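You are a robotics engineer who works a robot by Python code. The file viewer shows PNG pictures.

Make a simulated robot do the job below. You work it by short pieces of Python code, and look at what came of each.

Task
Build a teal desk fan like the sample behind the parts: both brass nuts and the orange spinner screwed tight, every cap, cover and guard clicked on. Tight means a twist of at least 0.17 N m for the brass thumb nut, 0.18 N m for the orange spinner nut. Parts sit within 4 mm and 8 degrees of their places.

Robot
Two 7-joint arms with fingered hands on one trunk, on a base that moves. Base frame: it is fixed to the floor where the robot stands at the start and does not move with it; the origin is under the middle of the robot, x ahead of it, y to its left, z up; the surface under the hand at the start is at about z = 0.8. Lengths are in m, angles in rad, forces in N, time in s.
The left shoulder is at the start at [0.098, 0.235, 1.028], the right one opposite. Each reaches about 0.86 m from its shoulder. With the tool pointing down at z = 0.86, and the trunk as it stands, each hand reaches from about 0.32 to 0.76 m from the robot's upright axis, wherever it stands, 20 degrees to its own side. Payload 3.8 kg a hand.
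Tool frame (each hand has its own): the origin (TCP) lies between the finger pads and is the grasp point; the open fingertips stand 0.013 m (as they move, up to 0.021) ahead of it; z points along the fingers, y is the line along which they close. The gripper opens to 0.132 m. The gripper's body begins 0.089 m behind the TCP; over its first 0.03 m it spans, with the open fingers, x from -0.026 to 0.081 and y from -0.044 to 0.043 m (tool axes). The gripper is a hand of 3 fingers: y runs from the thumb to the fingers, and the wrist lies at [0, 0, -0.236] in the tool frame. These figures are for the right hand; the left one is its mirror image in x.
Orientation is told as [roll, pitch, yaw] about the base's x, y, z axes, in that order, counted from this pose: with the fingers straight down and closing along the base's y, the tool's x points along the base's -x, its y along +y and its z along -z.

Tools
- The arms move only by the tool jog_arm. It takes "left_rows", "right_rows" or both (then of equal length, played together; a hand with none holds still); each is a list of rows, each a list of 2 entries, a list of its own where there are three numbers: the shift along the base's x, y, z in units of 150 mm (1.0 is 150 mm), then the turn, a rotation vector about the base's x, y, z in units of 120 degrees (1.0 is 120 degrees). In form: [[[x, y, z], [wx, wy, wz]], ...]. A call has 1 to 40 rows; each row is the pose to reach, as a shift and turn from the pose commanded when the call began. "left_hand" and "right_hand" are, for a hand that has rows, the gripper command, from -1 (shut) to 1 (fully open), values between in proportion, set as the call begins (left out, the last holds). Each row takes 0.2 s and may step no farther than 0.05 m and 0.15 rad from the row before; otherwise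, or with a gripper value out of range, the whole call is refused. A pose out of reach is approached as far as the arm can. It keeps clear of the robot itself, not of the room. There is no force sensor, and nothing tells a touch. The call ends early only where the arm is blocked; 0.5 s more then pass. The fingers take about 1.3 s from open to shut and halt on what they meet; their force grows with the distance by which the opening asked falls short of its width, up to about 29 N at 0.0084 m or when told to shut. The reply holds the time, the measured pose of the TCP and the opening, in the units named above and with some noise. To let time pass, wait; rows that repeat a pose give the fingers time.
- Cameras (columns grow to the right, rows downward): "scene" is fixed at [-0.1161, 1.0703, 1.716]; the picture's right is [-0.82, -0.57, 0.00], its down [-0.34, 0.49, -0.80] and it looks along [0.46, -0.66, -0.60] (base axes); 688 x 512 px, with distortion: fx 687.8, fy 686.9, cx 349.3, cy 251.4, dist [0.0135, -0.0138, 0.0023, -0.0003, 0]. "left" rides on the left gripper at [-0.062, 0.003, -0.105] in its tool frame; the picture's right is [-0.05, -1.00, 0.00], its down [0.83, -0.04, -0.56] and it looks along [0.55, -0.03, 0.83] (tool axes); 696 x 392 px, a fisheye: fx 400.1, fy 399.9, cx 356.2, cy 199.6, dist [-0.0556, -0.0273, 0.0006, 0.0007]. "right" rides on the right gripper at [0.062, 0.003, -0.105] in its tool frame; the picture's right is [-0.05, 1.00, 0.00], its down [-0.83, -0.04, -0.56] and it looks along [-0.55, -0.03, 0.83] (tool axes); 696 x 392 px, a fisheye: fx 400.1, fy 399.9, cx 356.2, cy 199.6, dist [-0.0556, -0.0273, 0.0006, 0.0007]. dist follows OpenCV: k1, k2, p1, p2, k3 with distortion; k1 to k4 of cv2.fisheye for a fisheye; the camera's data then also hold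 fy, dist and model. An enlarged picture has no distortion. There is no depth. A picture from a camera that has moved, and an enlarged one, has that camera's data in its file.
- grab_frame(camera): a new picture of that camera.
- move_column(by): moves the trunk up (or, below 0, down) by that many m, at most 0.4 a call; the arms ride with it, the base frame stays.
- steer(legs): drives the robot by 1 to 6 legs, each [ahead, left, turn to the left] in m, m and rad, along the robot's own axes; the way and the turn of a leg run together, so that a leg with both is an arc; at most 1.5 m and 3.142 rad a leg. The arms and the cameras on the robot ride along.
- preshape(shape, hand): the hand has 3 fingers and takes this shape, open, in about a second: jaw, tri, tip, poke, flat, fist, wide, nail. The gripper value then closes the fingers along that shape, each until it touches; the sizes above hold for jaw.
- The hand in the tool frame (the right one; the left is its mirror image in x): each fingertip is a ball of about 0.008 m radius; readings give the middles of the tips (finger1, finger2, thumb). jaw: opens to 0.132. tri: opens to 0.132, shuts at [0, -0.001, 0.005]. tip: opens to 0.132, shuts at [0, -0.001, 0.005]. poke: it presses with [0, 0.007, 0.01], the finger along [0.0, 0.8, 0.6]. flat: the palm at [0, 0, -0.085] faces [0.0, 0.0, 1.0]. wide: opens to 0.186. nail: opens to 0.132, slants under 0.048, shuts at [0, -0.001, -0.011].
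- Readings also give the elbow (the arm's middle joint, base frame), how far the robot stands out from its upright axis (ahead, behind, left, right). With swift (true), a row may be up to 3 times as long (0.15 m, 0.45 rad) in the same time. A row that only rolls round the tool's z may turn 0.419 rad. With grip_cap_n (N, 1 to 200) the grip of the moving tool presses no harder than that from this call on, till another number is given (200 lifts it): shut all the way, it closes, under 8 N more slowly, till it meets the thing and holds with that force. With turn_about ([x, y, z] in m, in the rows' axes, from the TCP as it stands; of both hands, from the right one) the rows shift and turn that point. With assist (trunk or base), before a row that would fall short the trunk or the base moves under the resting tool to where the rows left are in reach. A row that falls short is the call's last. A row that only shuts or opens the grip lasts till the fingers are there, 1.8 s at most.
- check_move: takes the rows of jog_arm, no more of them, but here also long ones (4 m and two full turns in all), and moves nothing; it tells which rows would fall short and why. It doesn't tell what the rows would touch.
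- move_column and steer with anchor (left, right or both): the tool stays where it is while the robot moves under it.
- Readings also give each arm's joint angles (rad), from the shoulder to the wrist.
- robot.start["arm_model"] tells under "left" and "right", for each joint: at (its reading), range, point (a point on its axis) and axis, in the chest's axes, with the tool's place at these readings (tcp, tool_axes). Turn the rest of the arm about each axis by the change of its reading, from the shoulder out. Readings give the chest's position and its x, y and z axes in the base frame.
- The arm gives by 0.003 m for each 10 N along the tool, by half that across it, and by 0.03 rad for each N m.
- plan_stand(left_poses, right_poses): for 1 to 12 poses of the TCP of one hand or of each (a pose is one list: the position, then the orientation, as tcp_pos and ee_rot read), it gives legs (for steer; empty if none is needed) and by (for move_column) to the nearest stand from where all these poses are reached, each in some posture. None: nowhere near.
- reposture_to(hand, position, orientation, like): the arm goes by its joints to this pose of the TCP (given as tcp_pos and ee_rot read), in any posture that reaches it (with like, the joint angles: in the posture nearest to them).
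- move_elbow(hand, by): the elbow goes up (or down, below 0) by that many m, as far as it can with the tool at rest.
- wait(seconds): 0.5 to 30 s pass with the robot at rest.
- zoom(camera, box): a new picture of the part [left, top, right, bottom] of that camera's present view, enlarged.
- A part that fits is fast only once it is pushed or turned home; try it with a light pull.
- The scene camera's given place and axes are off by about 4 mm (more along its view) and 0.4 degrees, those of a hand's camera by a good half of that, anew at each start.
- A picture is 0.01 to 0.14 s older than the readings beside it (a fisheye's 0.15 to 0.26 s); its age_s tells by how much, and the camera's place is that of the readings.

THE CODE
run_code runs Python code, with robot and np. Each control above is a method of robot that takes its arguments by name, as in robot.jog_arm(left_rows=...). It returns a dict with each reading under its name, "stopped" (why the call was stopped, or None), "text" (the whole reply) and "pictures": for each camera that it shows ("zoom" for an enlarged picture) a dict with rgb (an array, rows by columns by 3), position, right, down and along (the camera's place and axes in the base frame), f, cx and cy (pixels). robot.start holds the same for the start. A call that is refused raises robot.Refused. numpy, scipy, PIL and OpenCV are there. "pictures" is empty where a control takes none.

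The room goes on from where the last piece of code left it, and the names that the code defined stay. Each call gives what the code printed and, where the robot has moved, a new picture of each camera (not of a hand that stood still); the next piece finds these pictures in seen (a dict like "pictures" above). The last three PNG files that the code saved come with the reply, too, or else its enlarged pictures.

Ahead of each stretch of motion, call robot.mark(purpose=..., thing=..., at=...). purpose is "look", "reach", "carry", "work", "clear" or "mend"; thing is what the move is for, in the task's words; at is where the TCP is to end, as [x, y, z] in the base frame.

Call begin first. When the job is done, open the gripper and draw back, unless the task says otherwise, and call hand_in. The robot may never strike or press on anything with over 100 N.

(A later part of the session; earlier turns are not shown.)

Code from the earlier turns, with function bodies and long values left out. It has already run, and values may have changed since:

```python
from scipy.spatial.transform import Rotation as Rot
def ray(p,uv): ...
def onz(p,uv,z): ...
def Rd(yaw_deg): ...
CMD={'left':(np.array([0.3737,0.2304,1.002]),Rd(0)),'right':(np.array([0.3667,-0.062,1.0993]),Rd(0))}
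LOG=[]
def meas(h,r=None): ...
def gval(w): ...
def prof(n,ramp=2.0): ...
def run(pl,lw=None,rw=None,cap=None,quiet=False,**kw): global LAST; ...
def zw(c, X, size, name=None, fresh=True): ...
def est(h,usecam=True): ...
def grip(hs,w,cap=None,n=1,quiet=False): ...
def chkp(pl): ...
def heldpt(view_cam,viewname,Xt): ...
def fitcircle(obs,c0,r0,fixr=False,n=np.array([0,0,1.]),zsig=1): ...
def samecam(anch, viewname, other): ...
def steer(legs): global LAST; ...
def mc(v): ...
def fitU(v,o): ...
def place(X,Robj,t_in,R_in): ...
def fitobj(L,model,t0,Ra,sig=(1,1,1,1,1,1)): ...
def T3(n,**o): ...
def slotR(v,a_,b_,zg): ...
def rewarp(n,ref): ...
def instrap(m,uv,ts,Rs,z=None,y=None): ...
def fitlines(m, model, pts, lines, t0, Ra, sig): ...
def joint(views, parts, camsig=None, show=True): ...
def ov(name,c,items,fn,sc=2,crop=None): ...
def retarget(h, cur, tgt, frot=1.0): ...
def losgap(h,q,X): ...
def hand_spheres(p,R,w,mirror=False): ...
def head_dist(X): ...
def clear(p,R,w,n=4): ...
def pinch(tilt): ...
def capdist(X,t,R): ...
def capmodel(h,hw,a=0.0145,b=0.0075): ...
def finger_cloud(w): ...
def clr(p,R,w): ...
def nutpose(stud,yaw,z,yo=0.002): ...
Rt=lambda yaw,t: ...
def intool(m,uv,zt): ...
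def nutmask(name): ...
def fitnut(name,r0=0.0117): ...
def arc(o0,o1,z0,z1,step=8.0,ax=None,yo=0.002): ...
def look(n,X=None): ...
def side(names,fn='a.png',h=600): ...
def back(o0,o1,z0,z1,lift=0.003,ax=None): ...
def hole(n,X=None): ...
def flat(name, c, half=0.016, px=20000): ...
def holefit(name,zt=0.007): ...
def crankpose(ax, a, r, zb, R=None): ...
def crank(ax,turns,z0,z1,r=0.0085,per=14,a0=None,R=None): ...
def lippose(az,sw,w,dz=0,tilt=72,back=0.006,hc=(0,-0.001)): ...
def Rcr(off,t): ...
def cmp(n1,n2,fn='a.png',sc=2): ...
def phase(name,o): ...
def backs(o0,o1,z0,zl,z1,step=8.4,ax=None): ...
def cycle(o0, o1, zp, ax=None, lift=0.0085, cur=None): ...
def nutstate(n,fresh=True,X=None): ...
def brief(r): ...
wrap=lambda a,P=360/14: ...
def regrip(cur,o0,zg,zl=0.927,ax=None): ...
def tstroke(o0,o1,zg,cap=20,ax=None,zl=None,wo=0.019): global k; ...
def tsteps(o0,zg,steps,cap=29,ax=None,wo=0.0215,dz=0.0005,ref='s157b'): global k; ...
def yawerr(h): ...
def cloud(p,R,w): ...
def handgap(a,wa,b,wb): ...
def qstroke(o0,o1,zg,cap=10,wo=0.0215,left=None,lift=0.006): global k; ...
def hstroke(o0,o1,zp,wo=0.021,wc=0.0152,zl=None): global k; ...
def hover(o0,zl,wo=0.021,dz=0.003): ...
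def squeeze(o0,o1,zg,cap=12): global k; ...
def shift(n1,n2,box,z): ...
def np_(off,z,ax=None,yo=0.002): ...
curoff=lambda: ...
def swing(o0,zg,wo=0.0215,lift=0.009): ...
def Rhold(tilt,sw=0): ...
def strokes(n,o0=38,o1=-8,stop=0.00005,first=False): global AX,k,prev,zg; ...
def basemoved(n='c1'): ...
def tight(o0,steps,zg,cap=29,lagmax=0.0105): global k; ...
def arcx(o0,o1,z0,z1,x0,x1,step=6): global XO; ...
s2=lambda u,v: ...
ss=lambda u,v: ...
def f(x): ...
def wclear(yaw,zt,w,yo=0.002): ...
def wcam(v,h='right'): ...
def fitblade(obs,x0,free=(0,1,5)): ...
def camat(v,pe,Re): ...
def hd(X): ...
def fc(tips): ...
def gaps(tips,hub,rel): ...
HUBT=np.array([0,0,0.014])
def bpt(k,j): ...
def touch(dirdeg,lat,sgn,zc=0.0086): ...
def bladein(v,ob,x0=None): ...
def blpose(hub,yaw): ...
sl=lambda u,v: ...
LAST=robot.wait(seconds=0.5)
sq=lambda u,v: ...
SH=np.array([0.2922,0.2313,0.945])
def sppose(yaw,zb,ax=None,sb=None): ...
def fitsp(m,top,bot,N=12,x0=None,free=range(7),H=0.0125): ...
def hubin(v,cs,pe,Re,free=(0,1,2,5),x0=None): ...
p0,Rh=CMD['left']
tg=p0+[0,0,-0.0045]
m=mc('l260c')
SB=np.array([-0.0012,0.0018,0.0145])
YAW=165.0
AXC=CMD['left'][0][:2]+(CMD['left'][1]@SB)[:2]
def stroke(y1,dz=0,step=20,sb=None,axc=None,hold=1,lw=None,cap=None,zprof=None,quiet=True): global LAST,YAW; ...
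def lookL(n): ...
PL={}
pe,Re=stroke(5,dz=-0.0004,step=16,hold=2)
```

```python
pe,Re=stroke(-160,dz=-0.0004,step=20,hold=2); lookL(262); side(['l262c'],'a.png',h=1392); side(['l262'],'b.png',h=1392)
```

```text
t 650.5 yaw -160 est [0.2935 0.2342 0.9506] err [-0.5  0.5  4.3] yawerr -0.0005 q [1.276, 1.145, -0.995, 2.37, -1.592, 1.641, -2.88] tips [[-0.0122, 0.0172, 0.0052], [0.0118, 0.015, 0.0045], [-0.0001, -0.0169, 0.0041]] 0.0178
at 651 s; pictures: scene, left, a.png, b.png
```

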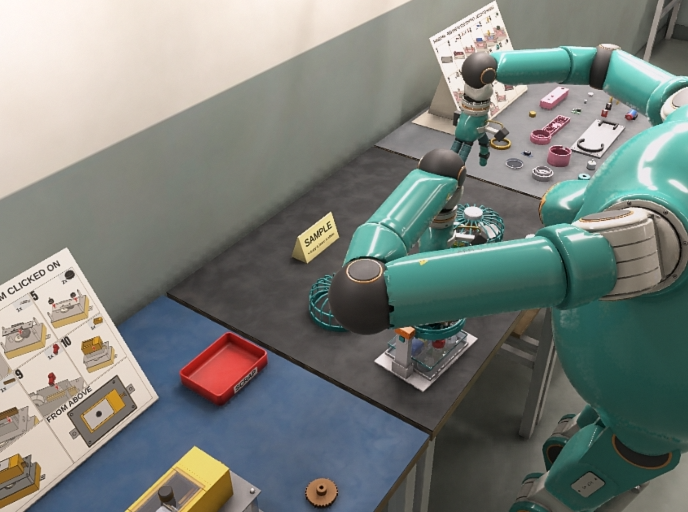

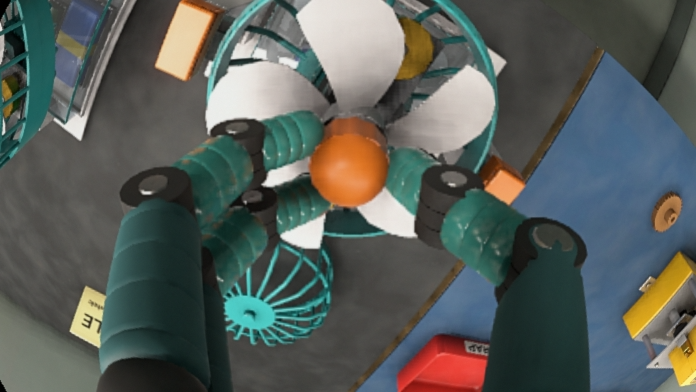

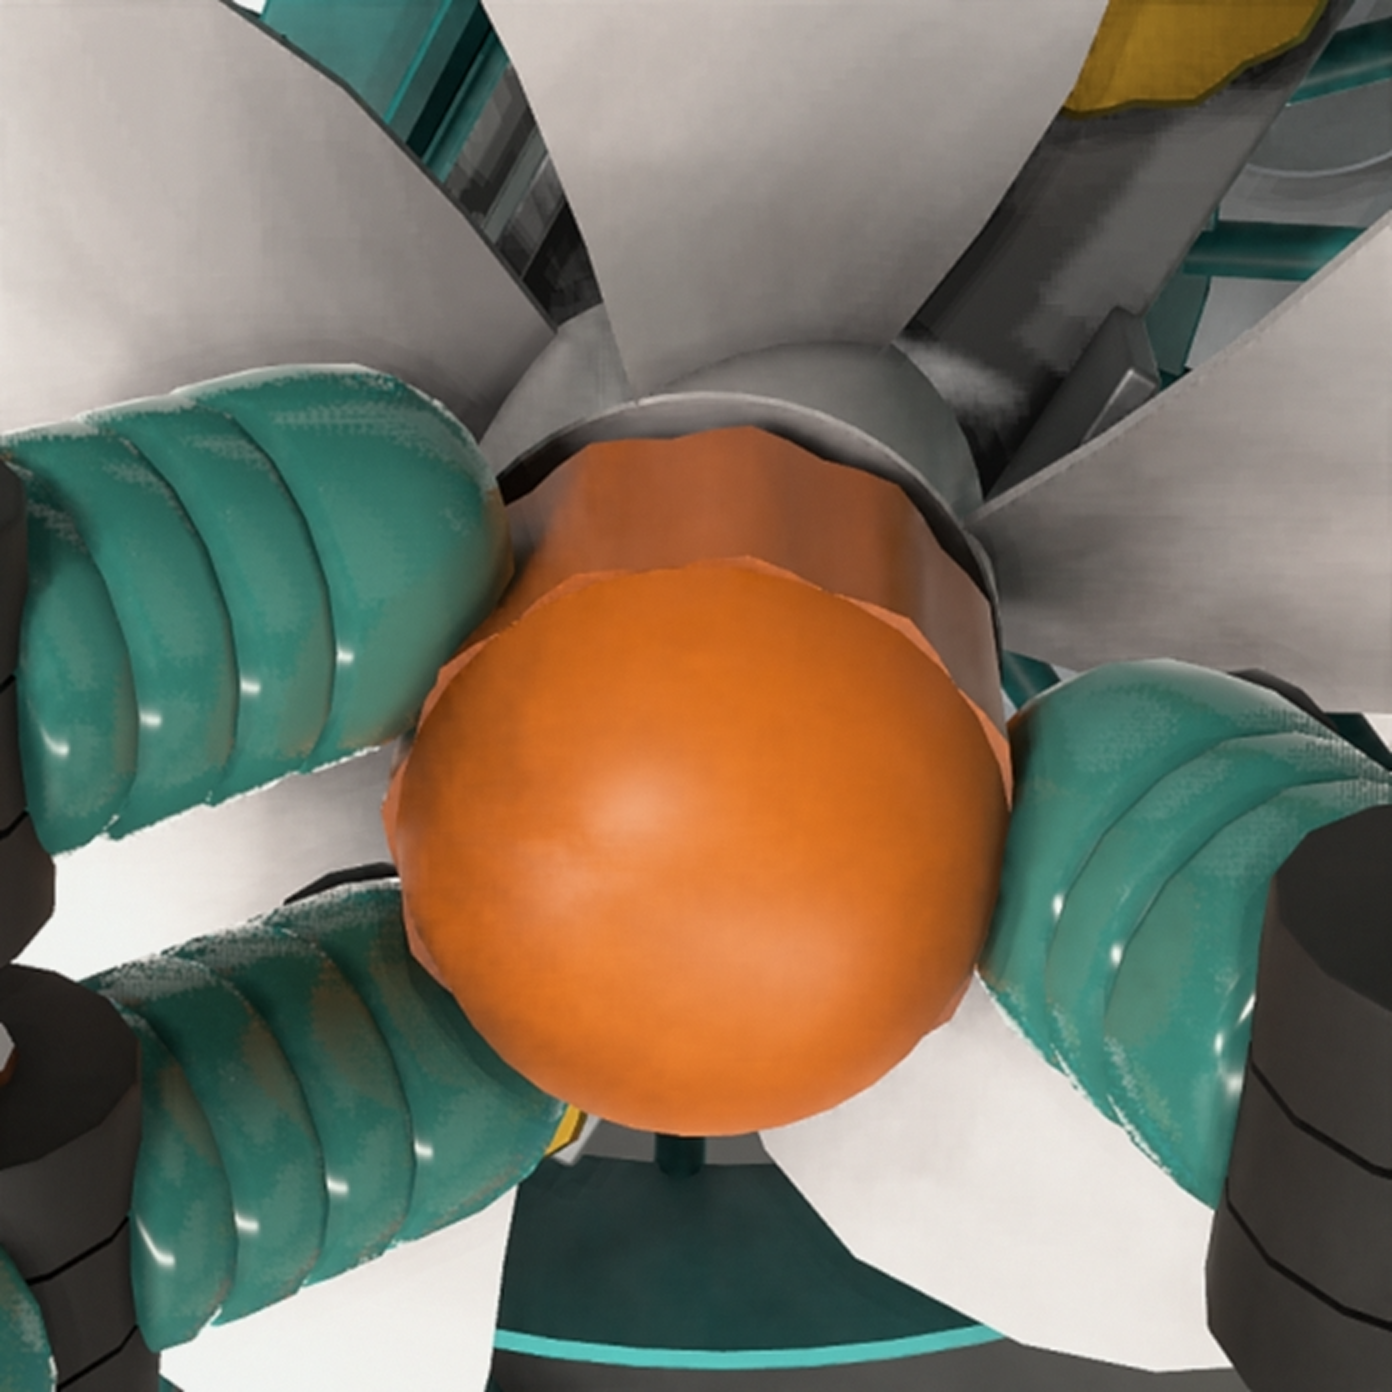

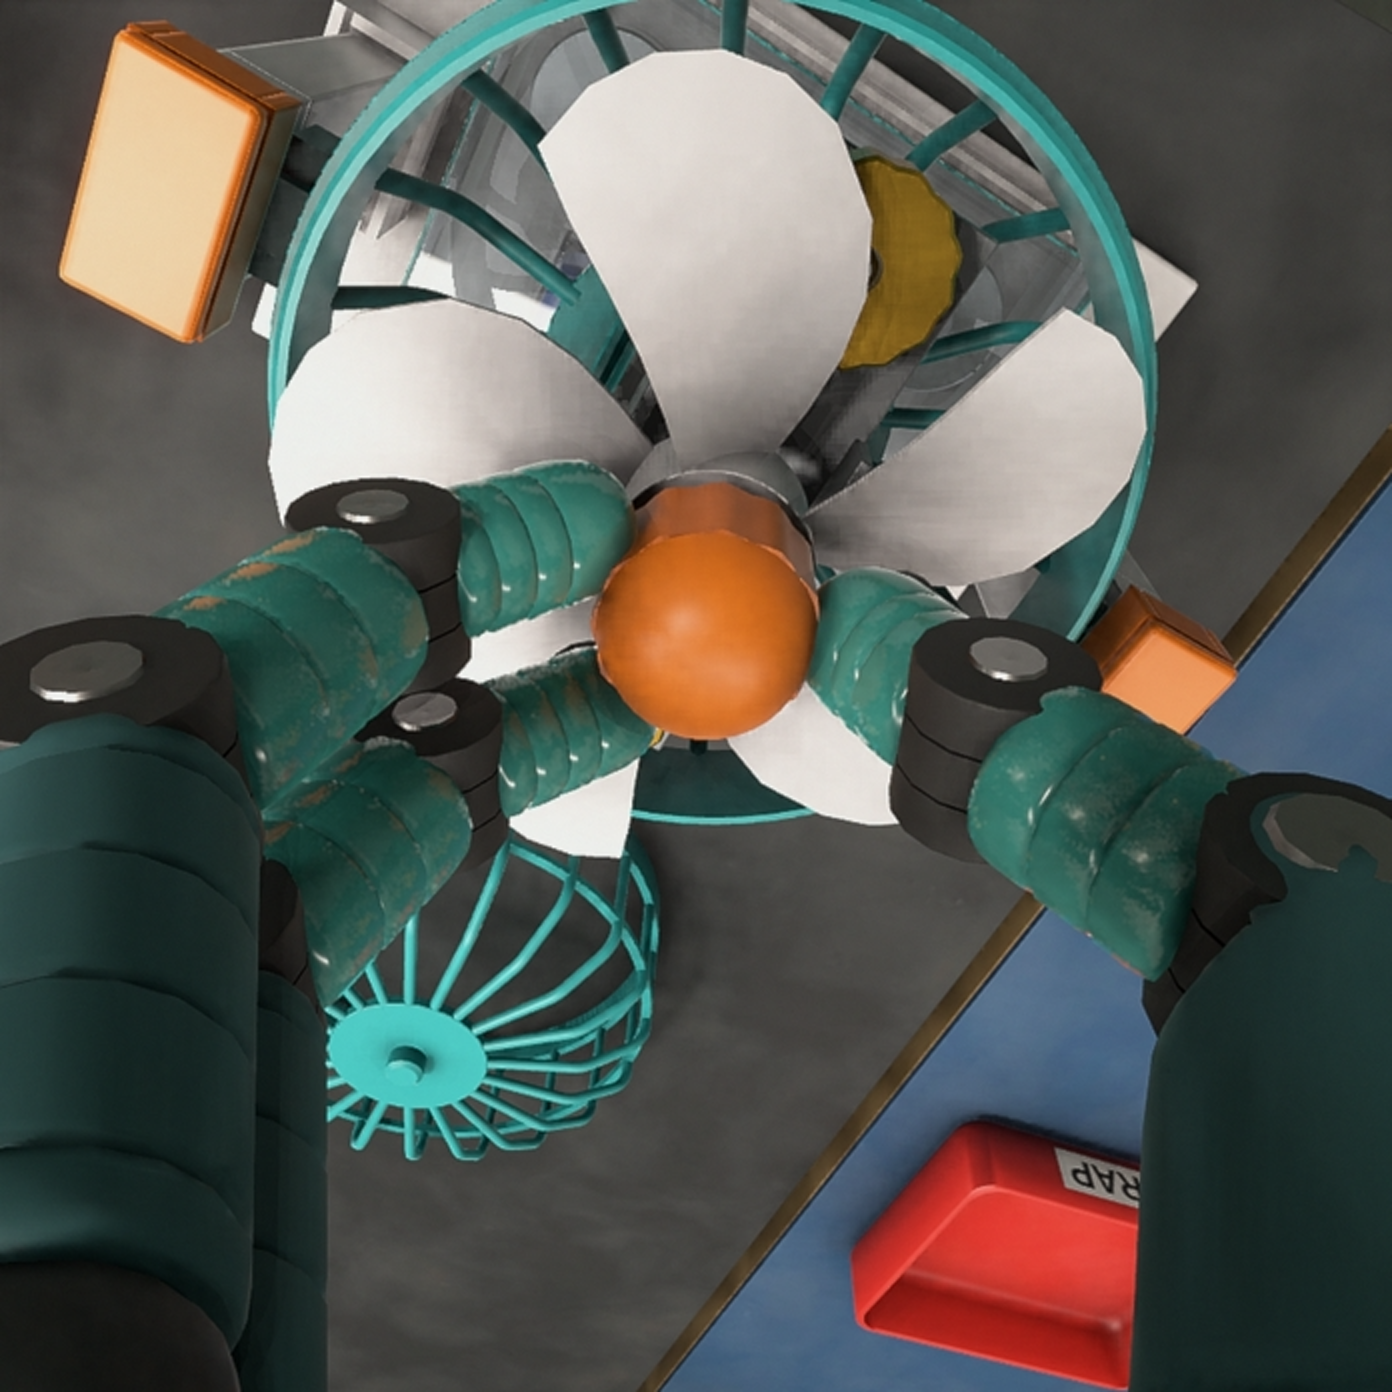

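```python
X=hubin('l262',{2:(539,146),1:(1066,310),4:(622,857)},*PL[262])
xs=fitsp(mc('l262c'),{0:(744,557),-1:(573,575),1:(910,618),-3:(383,810),-4:(410,950),4:(951,1018)},{0:(748,427),-1:(590,442),1:(896,487),2:(990,604)},12,x0=[-0.0014,0.002,0.0149,0,0,0,0.0133],free=range(6))
r=grip(['left'],0.031,cap=40,quiet=True); brief(r); print(r['left_fingertips'])
pe,Re=stroke(165,dz=0.0,step=23,hold=2); lookL(263); side(['l263c'],'a.png',h=1392); side(['l263'],'b.png',h=1392)
```

```text
[0.2929 0.2317 0.9195] [ 0.   0.  79.3] res [-0.1  0.3  0.3 -0.2 -0.3 -0.2]
  hub top in tool [-1.4  2.1 17.1]
12 [-0.99  2.33 14.31] [ 0.2 -1.2  4.8] 13.3 res [ 2 -1 -1  0 -1  1 -2  0  1  0  0 -1  1  0 -1  2  1  0  0  0]
t 651.7 None errR [-3.2  1.7 -0.6] errL [-1.4  1.1  2.4] w 0.1152 0.0309
[[-0.0117, 0.0237, 0.0054], [0.0118, 0.0235, 0.0053], [0.0001, -0.0246, 0.004]]
t 655.6 yaw 165 est [0.2945 0.2345 0.948 ] err [-0.6  1.5  1.7] yawerr -0.0017 q [1.225, 1.121, -0.944, 2.36, -1.606, 1.681, 2.782] tips [[-0.0117, 0.0237, 0.0054], [0.0118, 0.0235, 0.0053], [0.0001, -0.0246, 0.004]] 0.0314
at 656 s; pictures: scene, left, a.png, b.png
```

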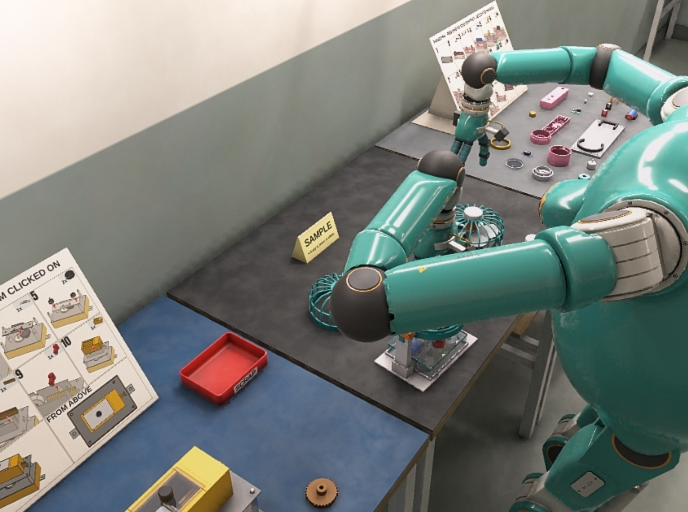

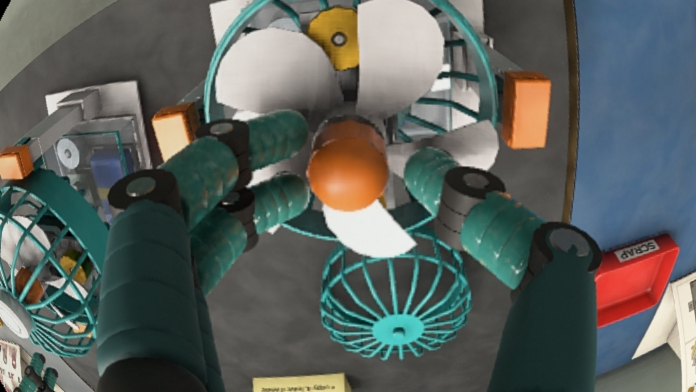

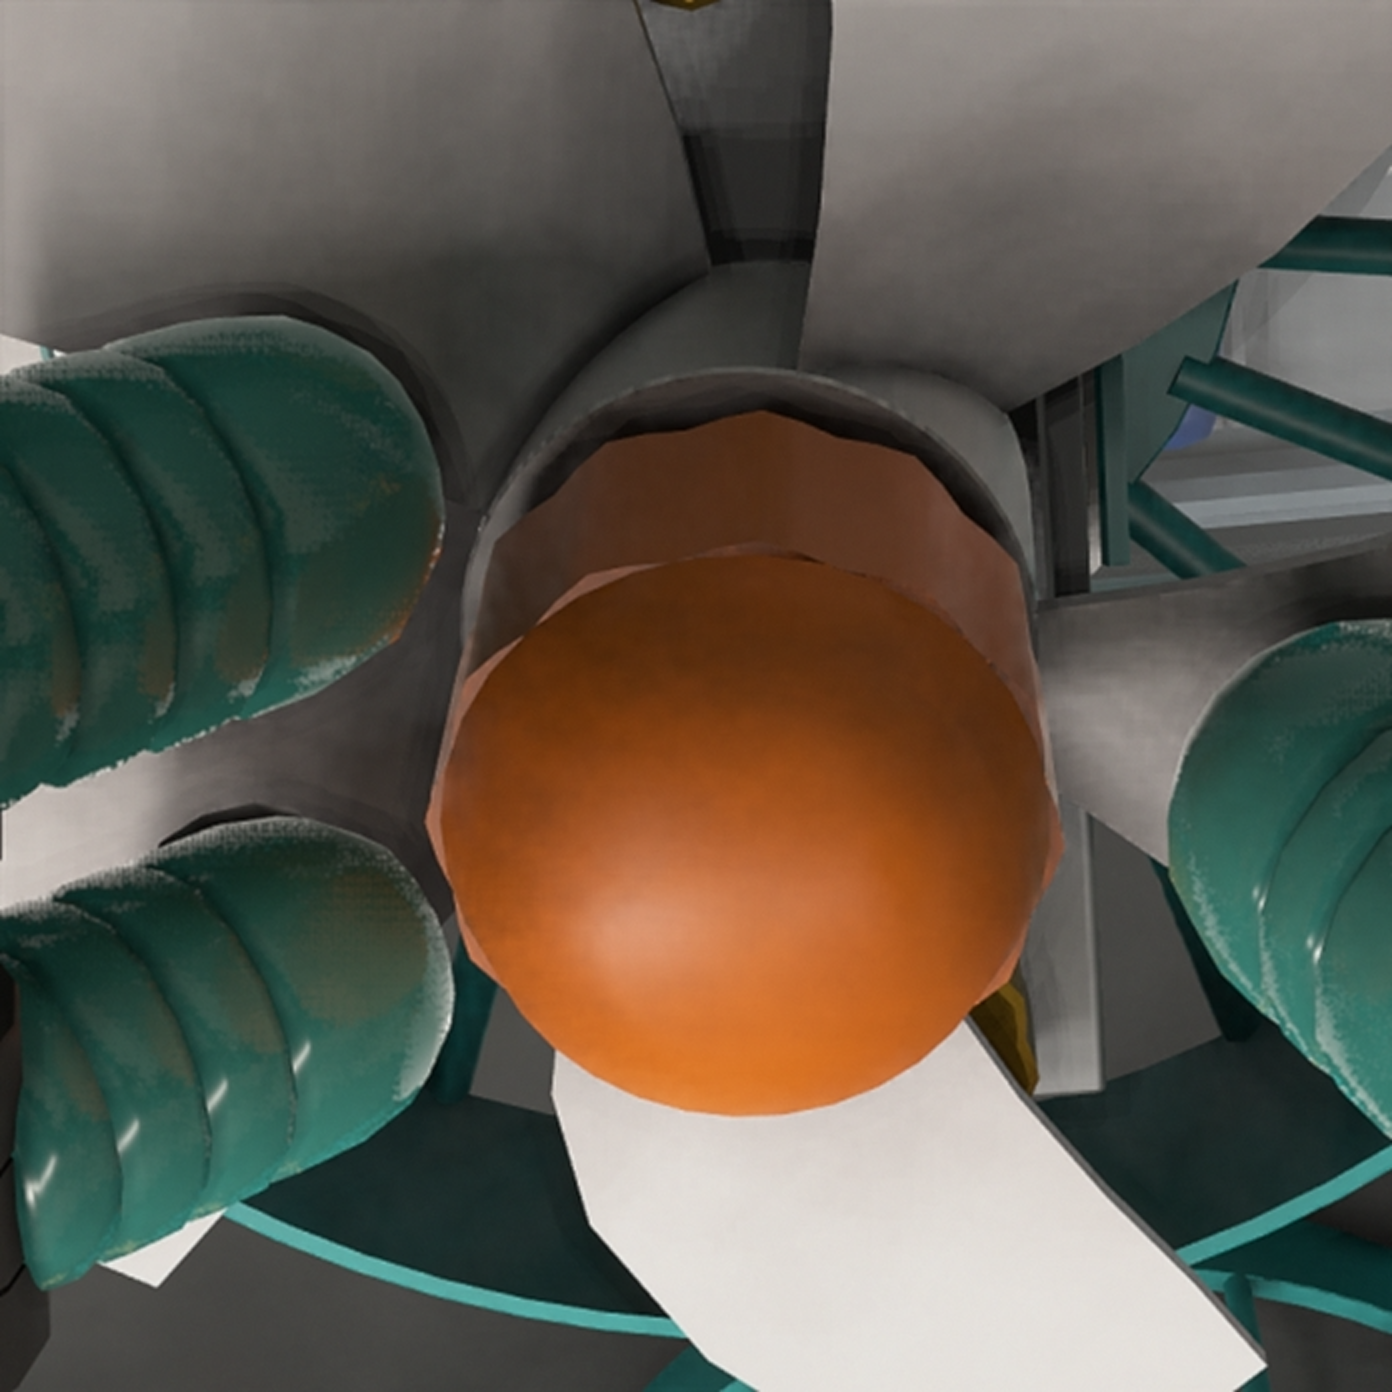

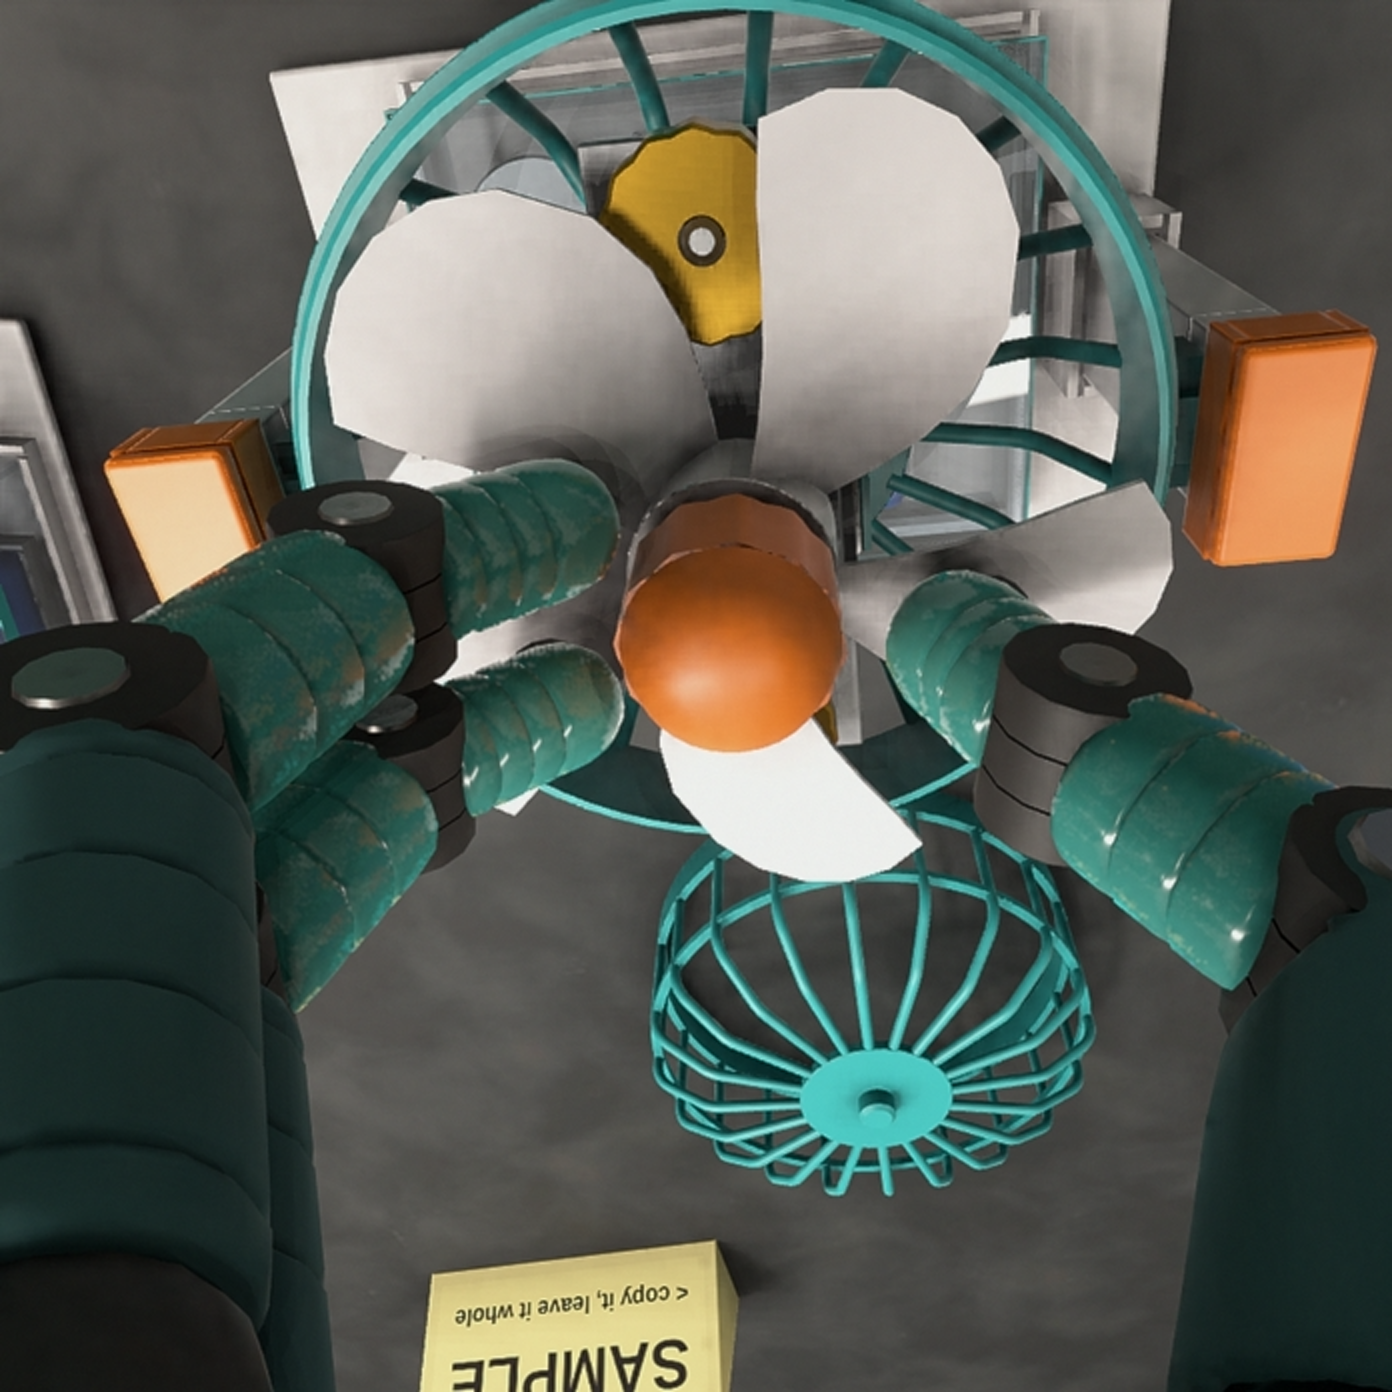

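```python
X=hubin('l263',{2:(758,118),1:(1145,481),4:(514,814),0:(922,845),3:(333,424)},*PL[263],free=range(6))
xs=fitsp(mc('l263c'),{0:(756,545),-1:(587,573),-2:(466,672),-3:(425,822),-4:(471,958),3:(1063,850),4:(1006,982)},{0:(761,410),-1:(604,444),-2:(497,541),1:(917,455),2:(1018,565)},12,x0=[-0.0014,0.002,0.0149,0,0,0,0.0133],free=range(6))
for v,hp in(('l263c',[(468,590),(487,515),(540,440),(620,392),(720,368),(800,372),(880,398),(960,455),(1015,525),(1036,600)]),('l262c',[(500,467),(560,424),(637,399),(720,392),(800,405),(880,442),(945,498),(990,565)]),('l260c',[(490,445),(560,394),(620,372),(690,364),(760,370),(830,392),(900,437),(950,490),(980,550)])):
    fitcircle([(mc(v),[s2(*u) for u in hp])],np.array([0,0,0.016]),0.01315,fixr=True)
```

```text
[0.2924 0.2325 0.9197] [ 1.8 -1.6 20.6] res [-0.2 -0.   0.1  0.3  0.1  0.4 -0.  -0.4  0.1 -0.3]
  hub top in tool [-1.5  2.4 14.3]
12 [-0.64  2.61 11.9 ] [ 0.3 -1.2 -0.4] 13.3 res [ 1 -2  0  1 -1  3 -1 -2 -1 -2  1 -1  1 -2  1  1  1  0 -2  0  0  2  1  1]
circle [-0.0012  0.0028  0.0157  0.0132] base mm [-273.9 -245.3   15.7] res [-2, 0, 2, 0, 0, 0, -1, -1, 1, 1]
circle [-0.0032  0.0024  0.0122  0.0132] base mm [-275.9 -245.8   12.2] res [-1, 1, 0, 0, 0, 0, 0, 0]
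circle [-0.0019  0.002   0.0169  0.0132] base mm [-274.6 -246.1   16.9] res [-1, 1, 1, 0, 0, 0, 0, 0, 0]
at 656 s; pictures: none, as the robot has not moved
```

```python
ZC=0.9484
def regrip(cap=11,z=None):
    p,R=CMD['left']; p=p.copy()
    if z is not None: p[2]=z
    r=run({'left':[(p,R)]*2},lw=0.0,cap=cap,quiet=True); print('grip',r['left_fingertips'],r['left_width'],np.round(meas('left')[0],4))
p,R=CMD['left']; p=p.copy(); p[2]=ZC; run({'left':[(p,R)]},quiet=True)
regrip(); zw('left',(*SH[:2],0.94),0.055,'l264a'); 
pe,Re=stroke(-160,dz=-0.001,step=23,hold=2); lookL(264); side(['l264a','l264c'],'a.png',h=930)
```

```text
grip [[-0.0117, 0.0178, 0.0063], [0.0122, 0.0164, 0.0044], [0.0001, -0.0168, 0.0045]] 0.0173 [0.2944 0.2346 0.9502]
t 661.5 yaw -160 est [0.2926 0.2346 0.9491] err [-1.3  1.   1.7] yawerr -0.0042 q [1.269, 1.147, -0.997, 2.368, -1.593, 1.639, -2.887] tips [[-0.0117, 0.0165, 0.0046], [0.0121, 0.0163, 0.004], [0.0001, -0.0168, 0.0045]] 0.0186
at 662 s; pictures: scene, left, a.png
```

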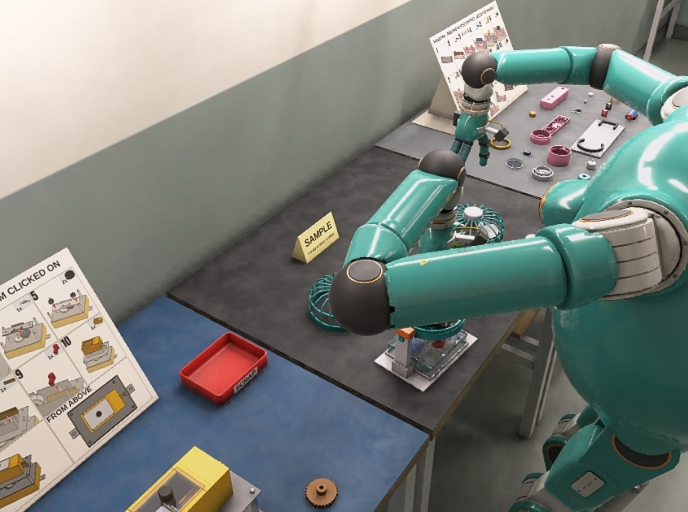

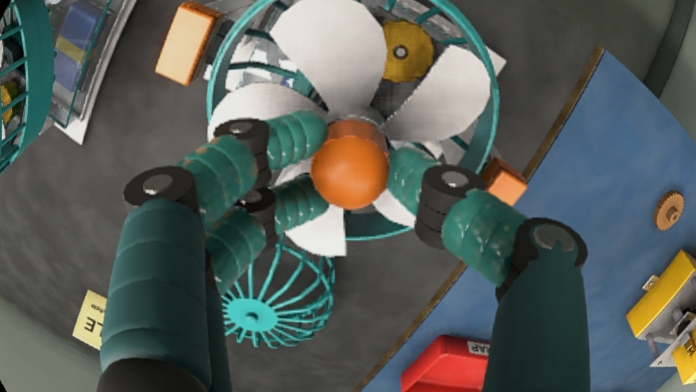

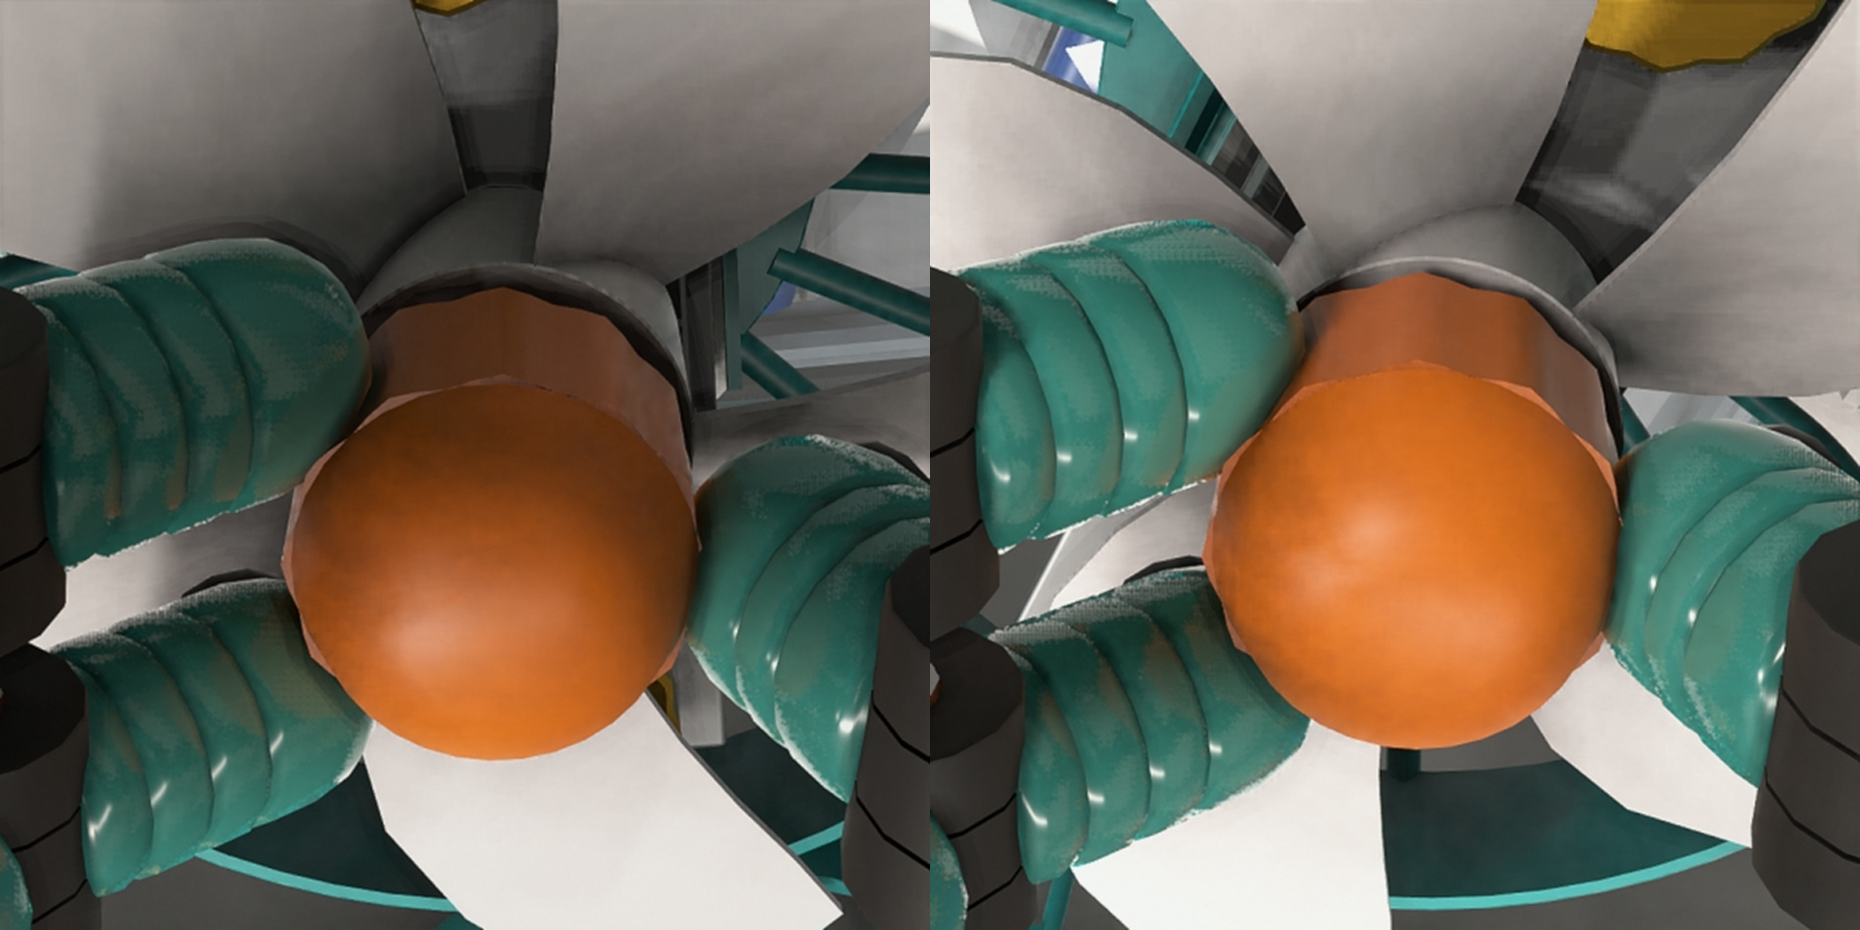

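```python
u15=lambda u,v,o=0:((u-o)*1392/930,v*1392/930)
xs=fitsp(mc('l264c'),{k:u15(*p,930) for k,p in {0:(1419,360),1:(1532,389),-1:(1306,382),-3:(1201,549),-4:(1233,643),4:(1600,648)}.items()},{k:u15(*p,930) for k,p in {0:(1420,273),-1:(1321,295),1:(1524,299),2:(1594,369)}.items()},12,x0=[-0.0014,0.002,0.0149,0,0,0,0.0133],free=range(6)); print('bottom z',PL[264][0][2]-xs[2])
SB=np.array([-0.0006,0.002,0.0140]); AXC=np.array([0.2935,0.2313])
r=grip(['left'],0.031,cap=40,quiet=True); brief(r); print(r['left_fingertips'])
pe,Re=stroke(165,dz=0.001,step=23,hold=2,zprof=lambda s:0.001*min(1,s*10)); lookL(265); side(['l265c'],'a.png',h=1392); side(['l265'],'b.png',h=1392)
```

```text
12 [-0.09  2.03 14.78] [-0.2 -1.2 -2. ] 13.3 res [ 0 -1  0 -1  0  1  0  2  1 -1 -3 -1  1 -1 -3  1  1  0  2  1]
bottom z 0.9342793363428065
t 662.7 None errR [-3.3  1.7 -0.8] errL [-0.9  0.6  1. ] w 0.1152 0.0308
[[-0.0121, 0.0238, 0.0059], [0.0124, 0.0233, 0.0051], [0.0002, -0.0239, 0.0036]]
t 666.6 yaw 165 est [0.2945 0.2335 0.9489] err [-0.1  0.5  0.5] yawerr -0.0016 q [1.23, 1.117, -0.944, 2.36, -1.602, 1.686, 2.787] tips [[-0.0121, 0.0238, 0.0059], [0.0124, 0.0233, 0.0051], [0.0002, -0.0239, 0.0036]] 0.031
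at 667 s; pictures: scene, left, a.png, b.png
```

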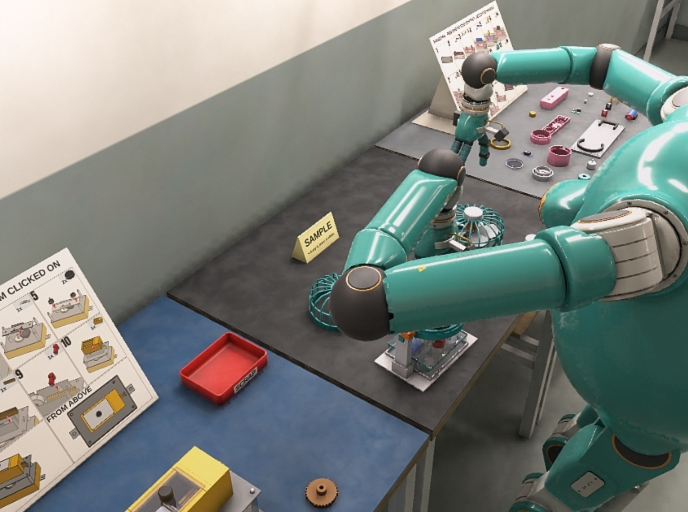

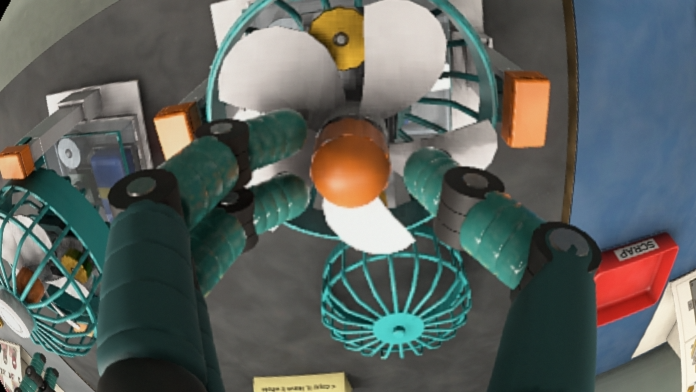

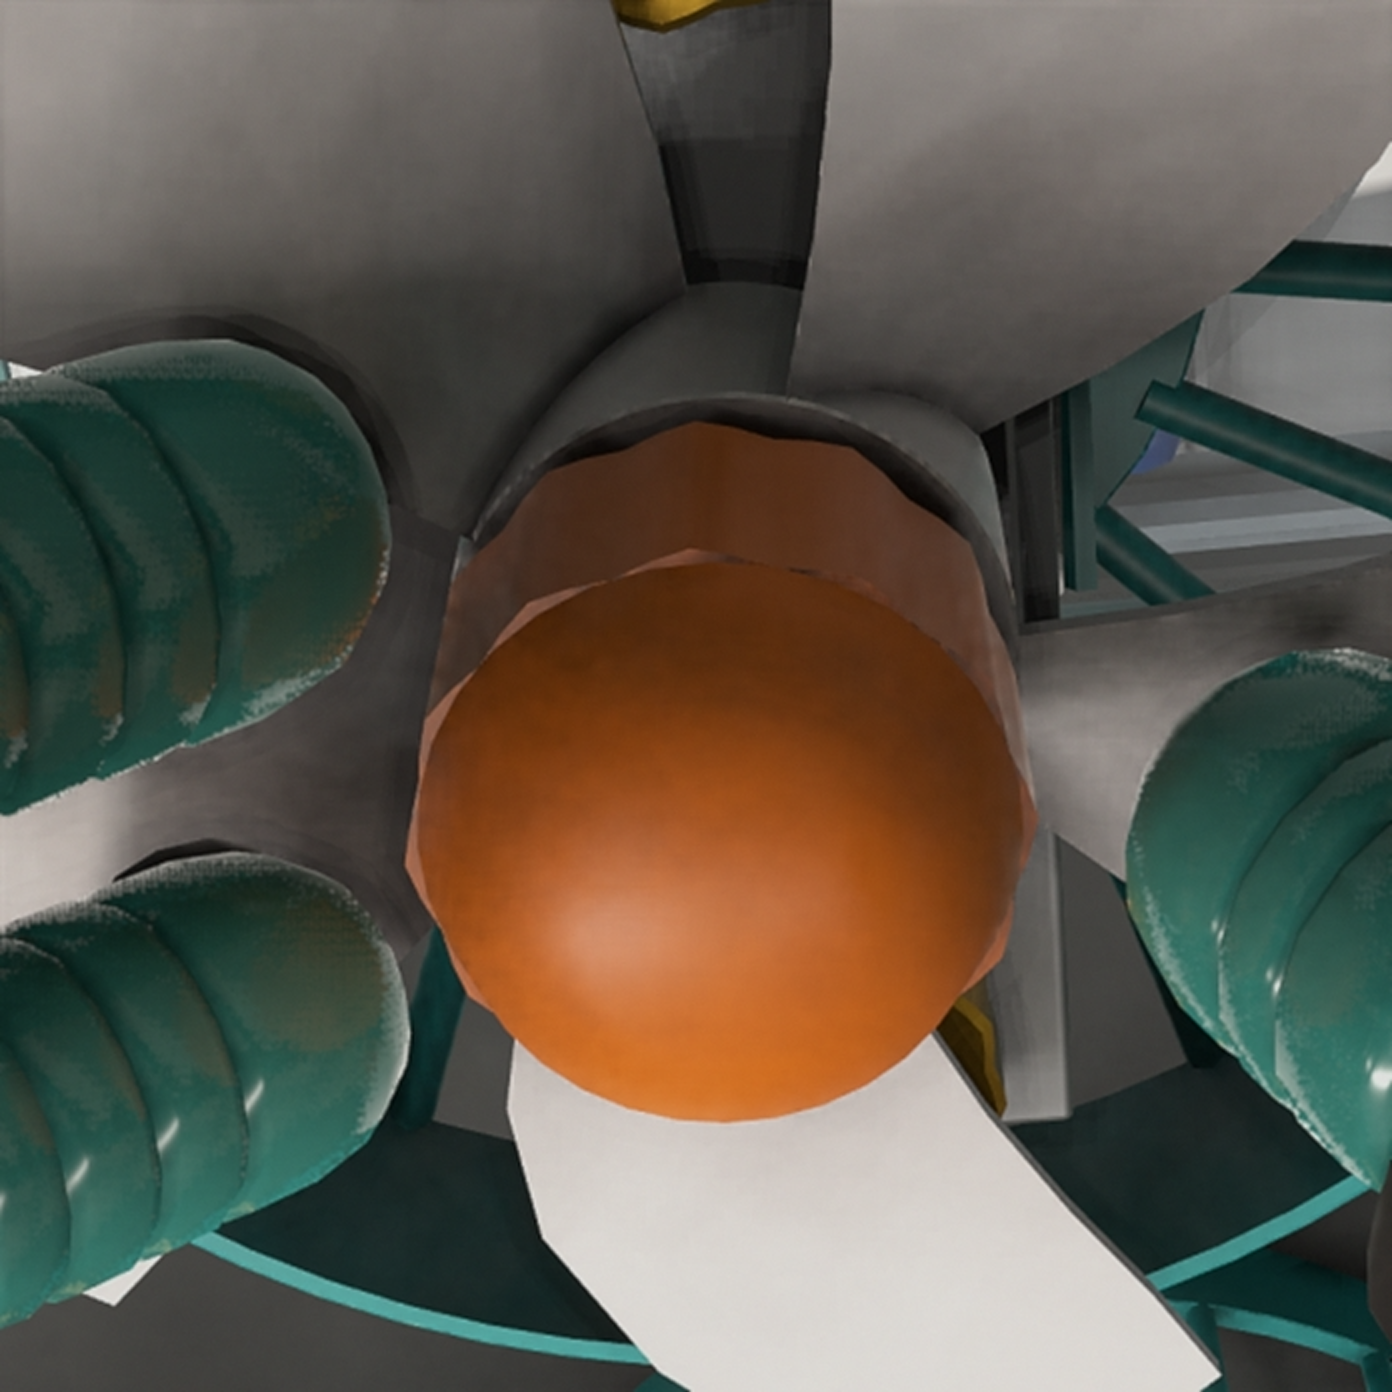

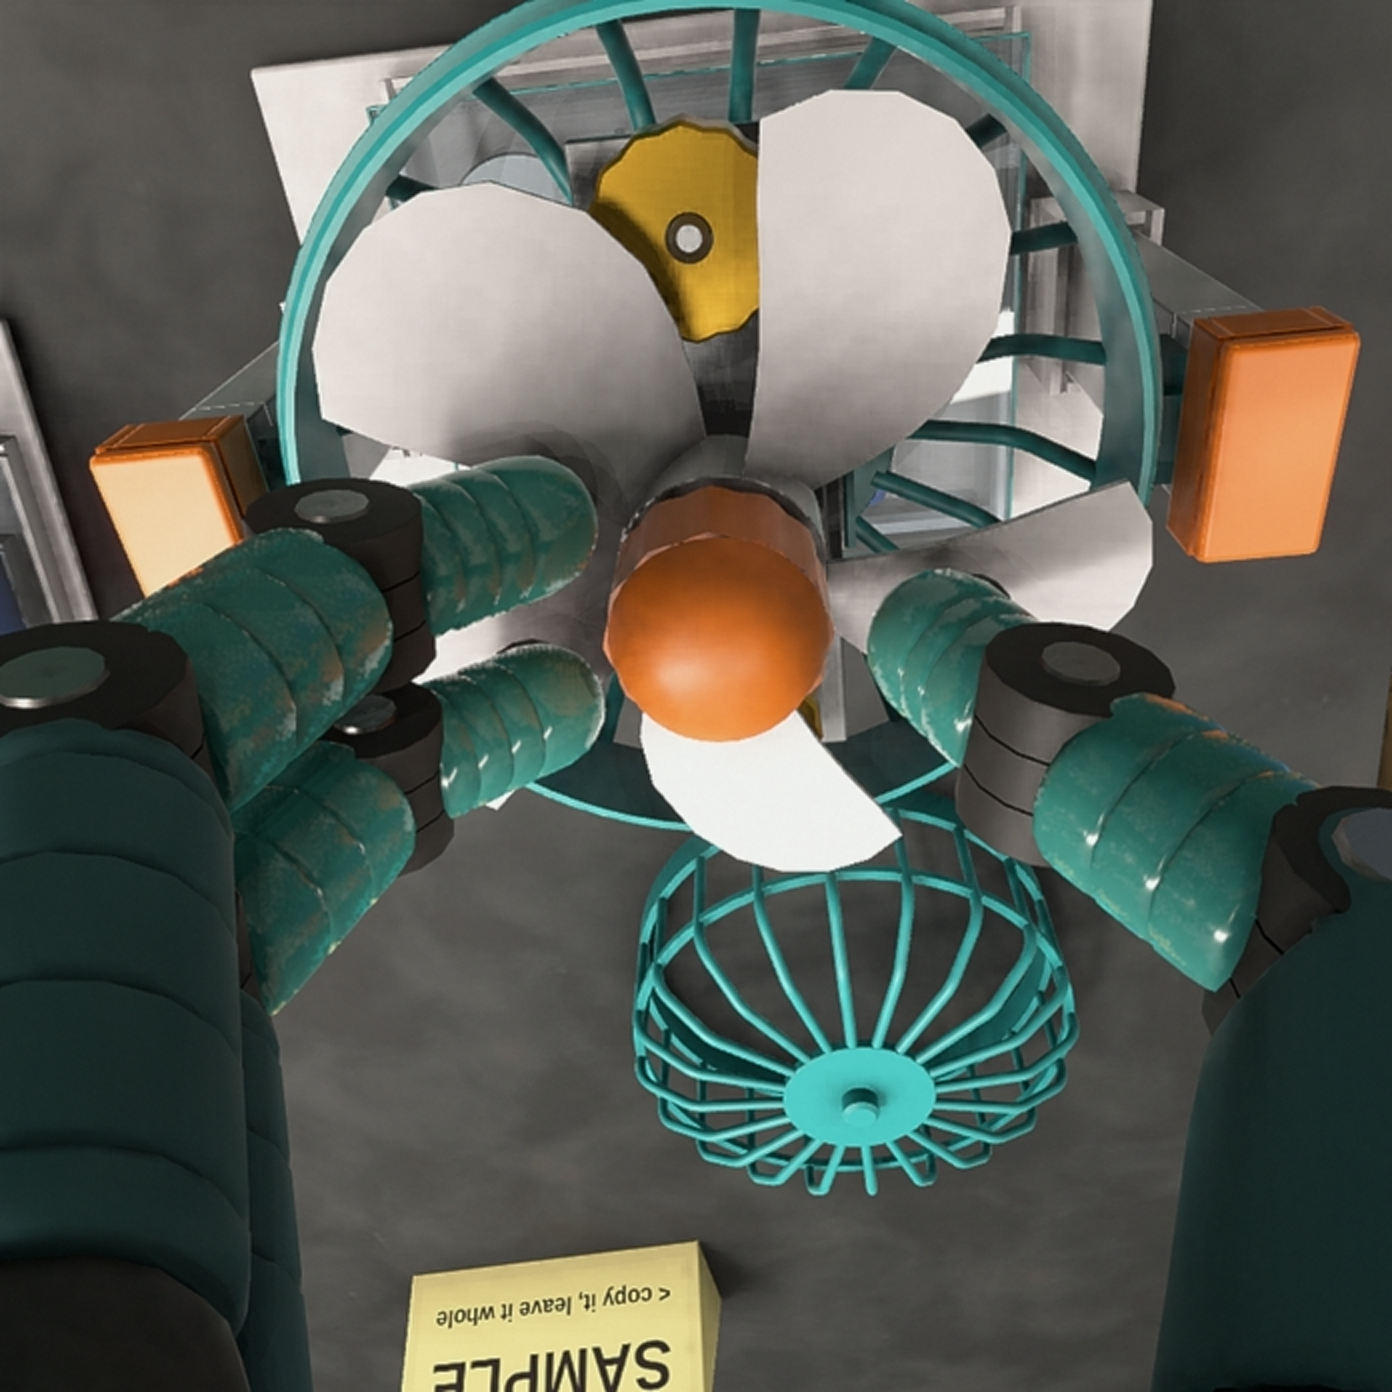

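```python
X=hubin('l265',{2:(759,121),1:(1130,481),4:(496,809),0:(902,836),3:(321,417)},*PL[265],free=range(6))
xs=fitsp(mc('l265c'),{0:(693,549),-1:(528,603),-2:(427,717),-3:(406,865),-4:(468,996),3:(1037,818),4:(1002,958)},{0:(699,422),-1:(551,471),1:(854,448),2:(972,541)},12,x0=[-0.0014,0.002,0.0149,0,0,0,0.0133],free=range(6)); print('bottom z',PL[265][0][2]-xs[2])
fitcircle([(mc('l265c'),[s2(*u) for u in [(478,528),(530,468),(600,420),(660,400),(720,392),(790,398),(860,421),(930,468),(985,530),(1014,600)]])],np.array([0,0,0.016]),0.01315,fixr=True)
def pxgap(v,vert,edge):
    m=mc(v); a=onz(m,s2(*vert),0.014); d=ray(m,s2(*edge)); c=np.array([-0.0006,0.002]); ra=np.linalg.norm(a[:2]-c)
    zs=np.linspace(0.012,0.022,200); rs=[np.linalg.norm(onz(m,s2(*edge),z)[:2]-c) for z in zs]
    return round(1000*(np.interp(-(ra-0.00015),-np.array(rs),zs)-0.014),2)
print(pxgap('l260c',(747,405),(747,369)),pxgap('l261c',(756,346),(758,315)),pxgap('l262c',(748,427),(750,394)),pxgap('l263c',(761,410),(762,368)),pxgap('l264c',u15(490,273),u15(490,257)),pxgap('l265c',(699,422),(700,393)))
```

```text
[0.2928 0.2321 0.9188] [ 0.1 -0.2 19.4] res [ 0.  -0.8 -0.4  0.6  0.2  0.1 -0.1 -0.1  0.3  0.4]
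  hub top in tool [-1.2  1.8 16.1]
12 [-0.57  2.02 14.23] [-0.2 -1.1 -7.7] 13.3 res [ 0  0  1  0 -1  1  0 -1  0 -2  2  0  1 -1 -1  0 -2  1  1  1  1  2]
bottom z 0.9346729342254838
circle [-0.0009  0.0017  0.0169  0.0132] base mm [-273.5 -246.3   16.9] res [0, -1, 0, 0, 0, 0, 0, -1, 0, 0]
4.48 3.86 4.15 5.22 3.04 3.69
at 667 s; pictures: none, as the robot has not moved
```

```python
regrip(); zw('left',(*SH[:2],0.94),0.055,'l266a'); 
pe,Re=stroke(-160,dz=-0.0011,step=23,hold=2); lookL(266); side(['l266a','l266c'],'a.png',h=930)
```

```text
grip [[-0.0125, 0.0191, 0.0053], [0.0124, 0.016, 0.0057], [0.0001, -0.0183, 0.004]] 0.0192 [0.2942 0.2341 0.9488]
t 671.9 yaw -160 est [0.2928 0.2341 0.9475] err [-0.6  0.8  0.2] yawerr -0.0057 q [1.264, 1.143, -0.99, 2.37, -1.595, 1.642, -2.887] tips [[-0.0117, 0.0183, 0.0046], [0.012, 0.0156, 0.0049], [-0.0004, -0.0169, 0.0043]] 0.0186
at 672 s; pictures: scene, left, a.png
```

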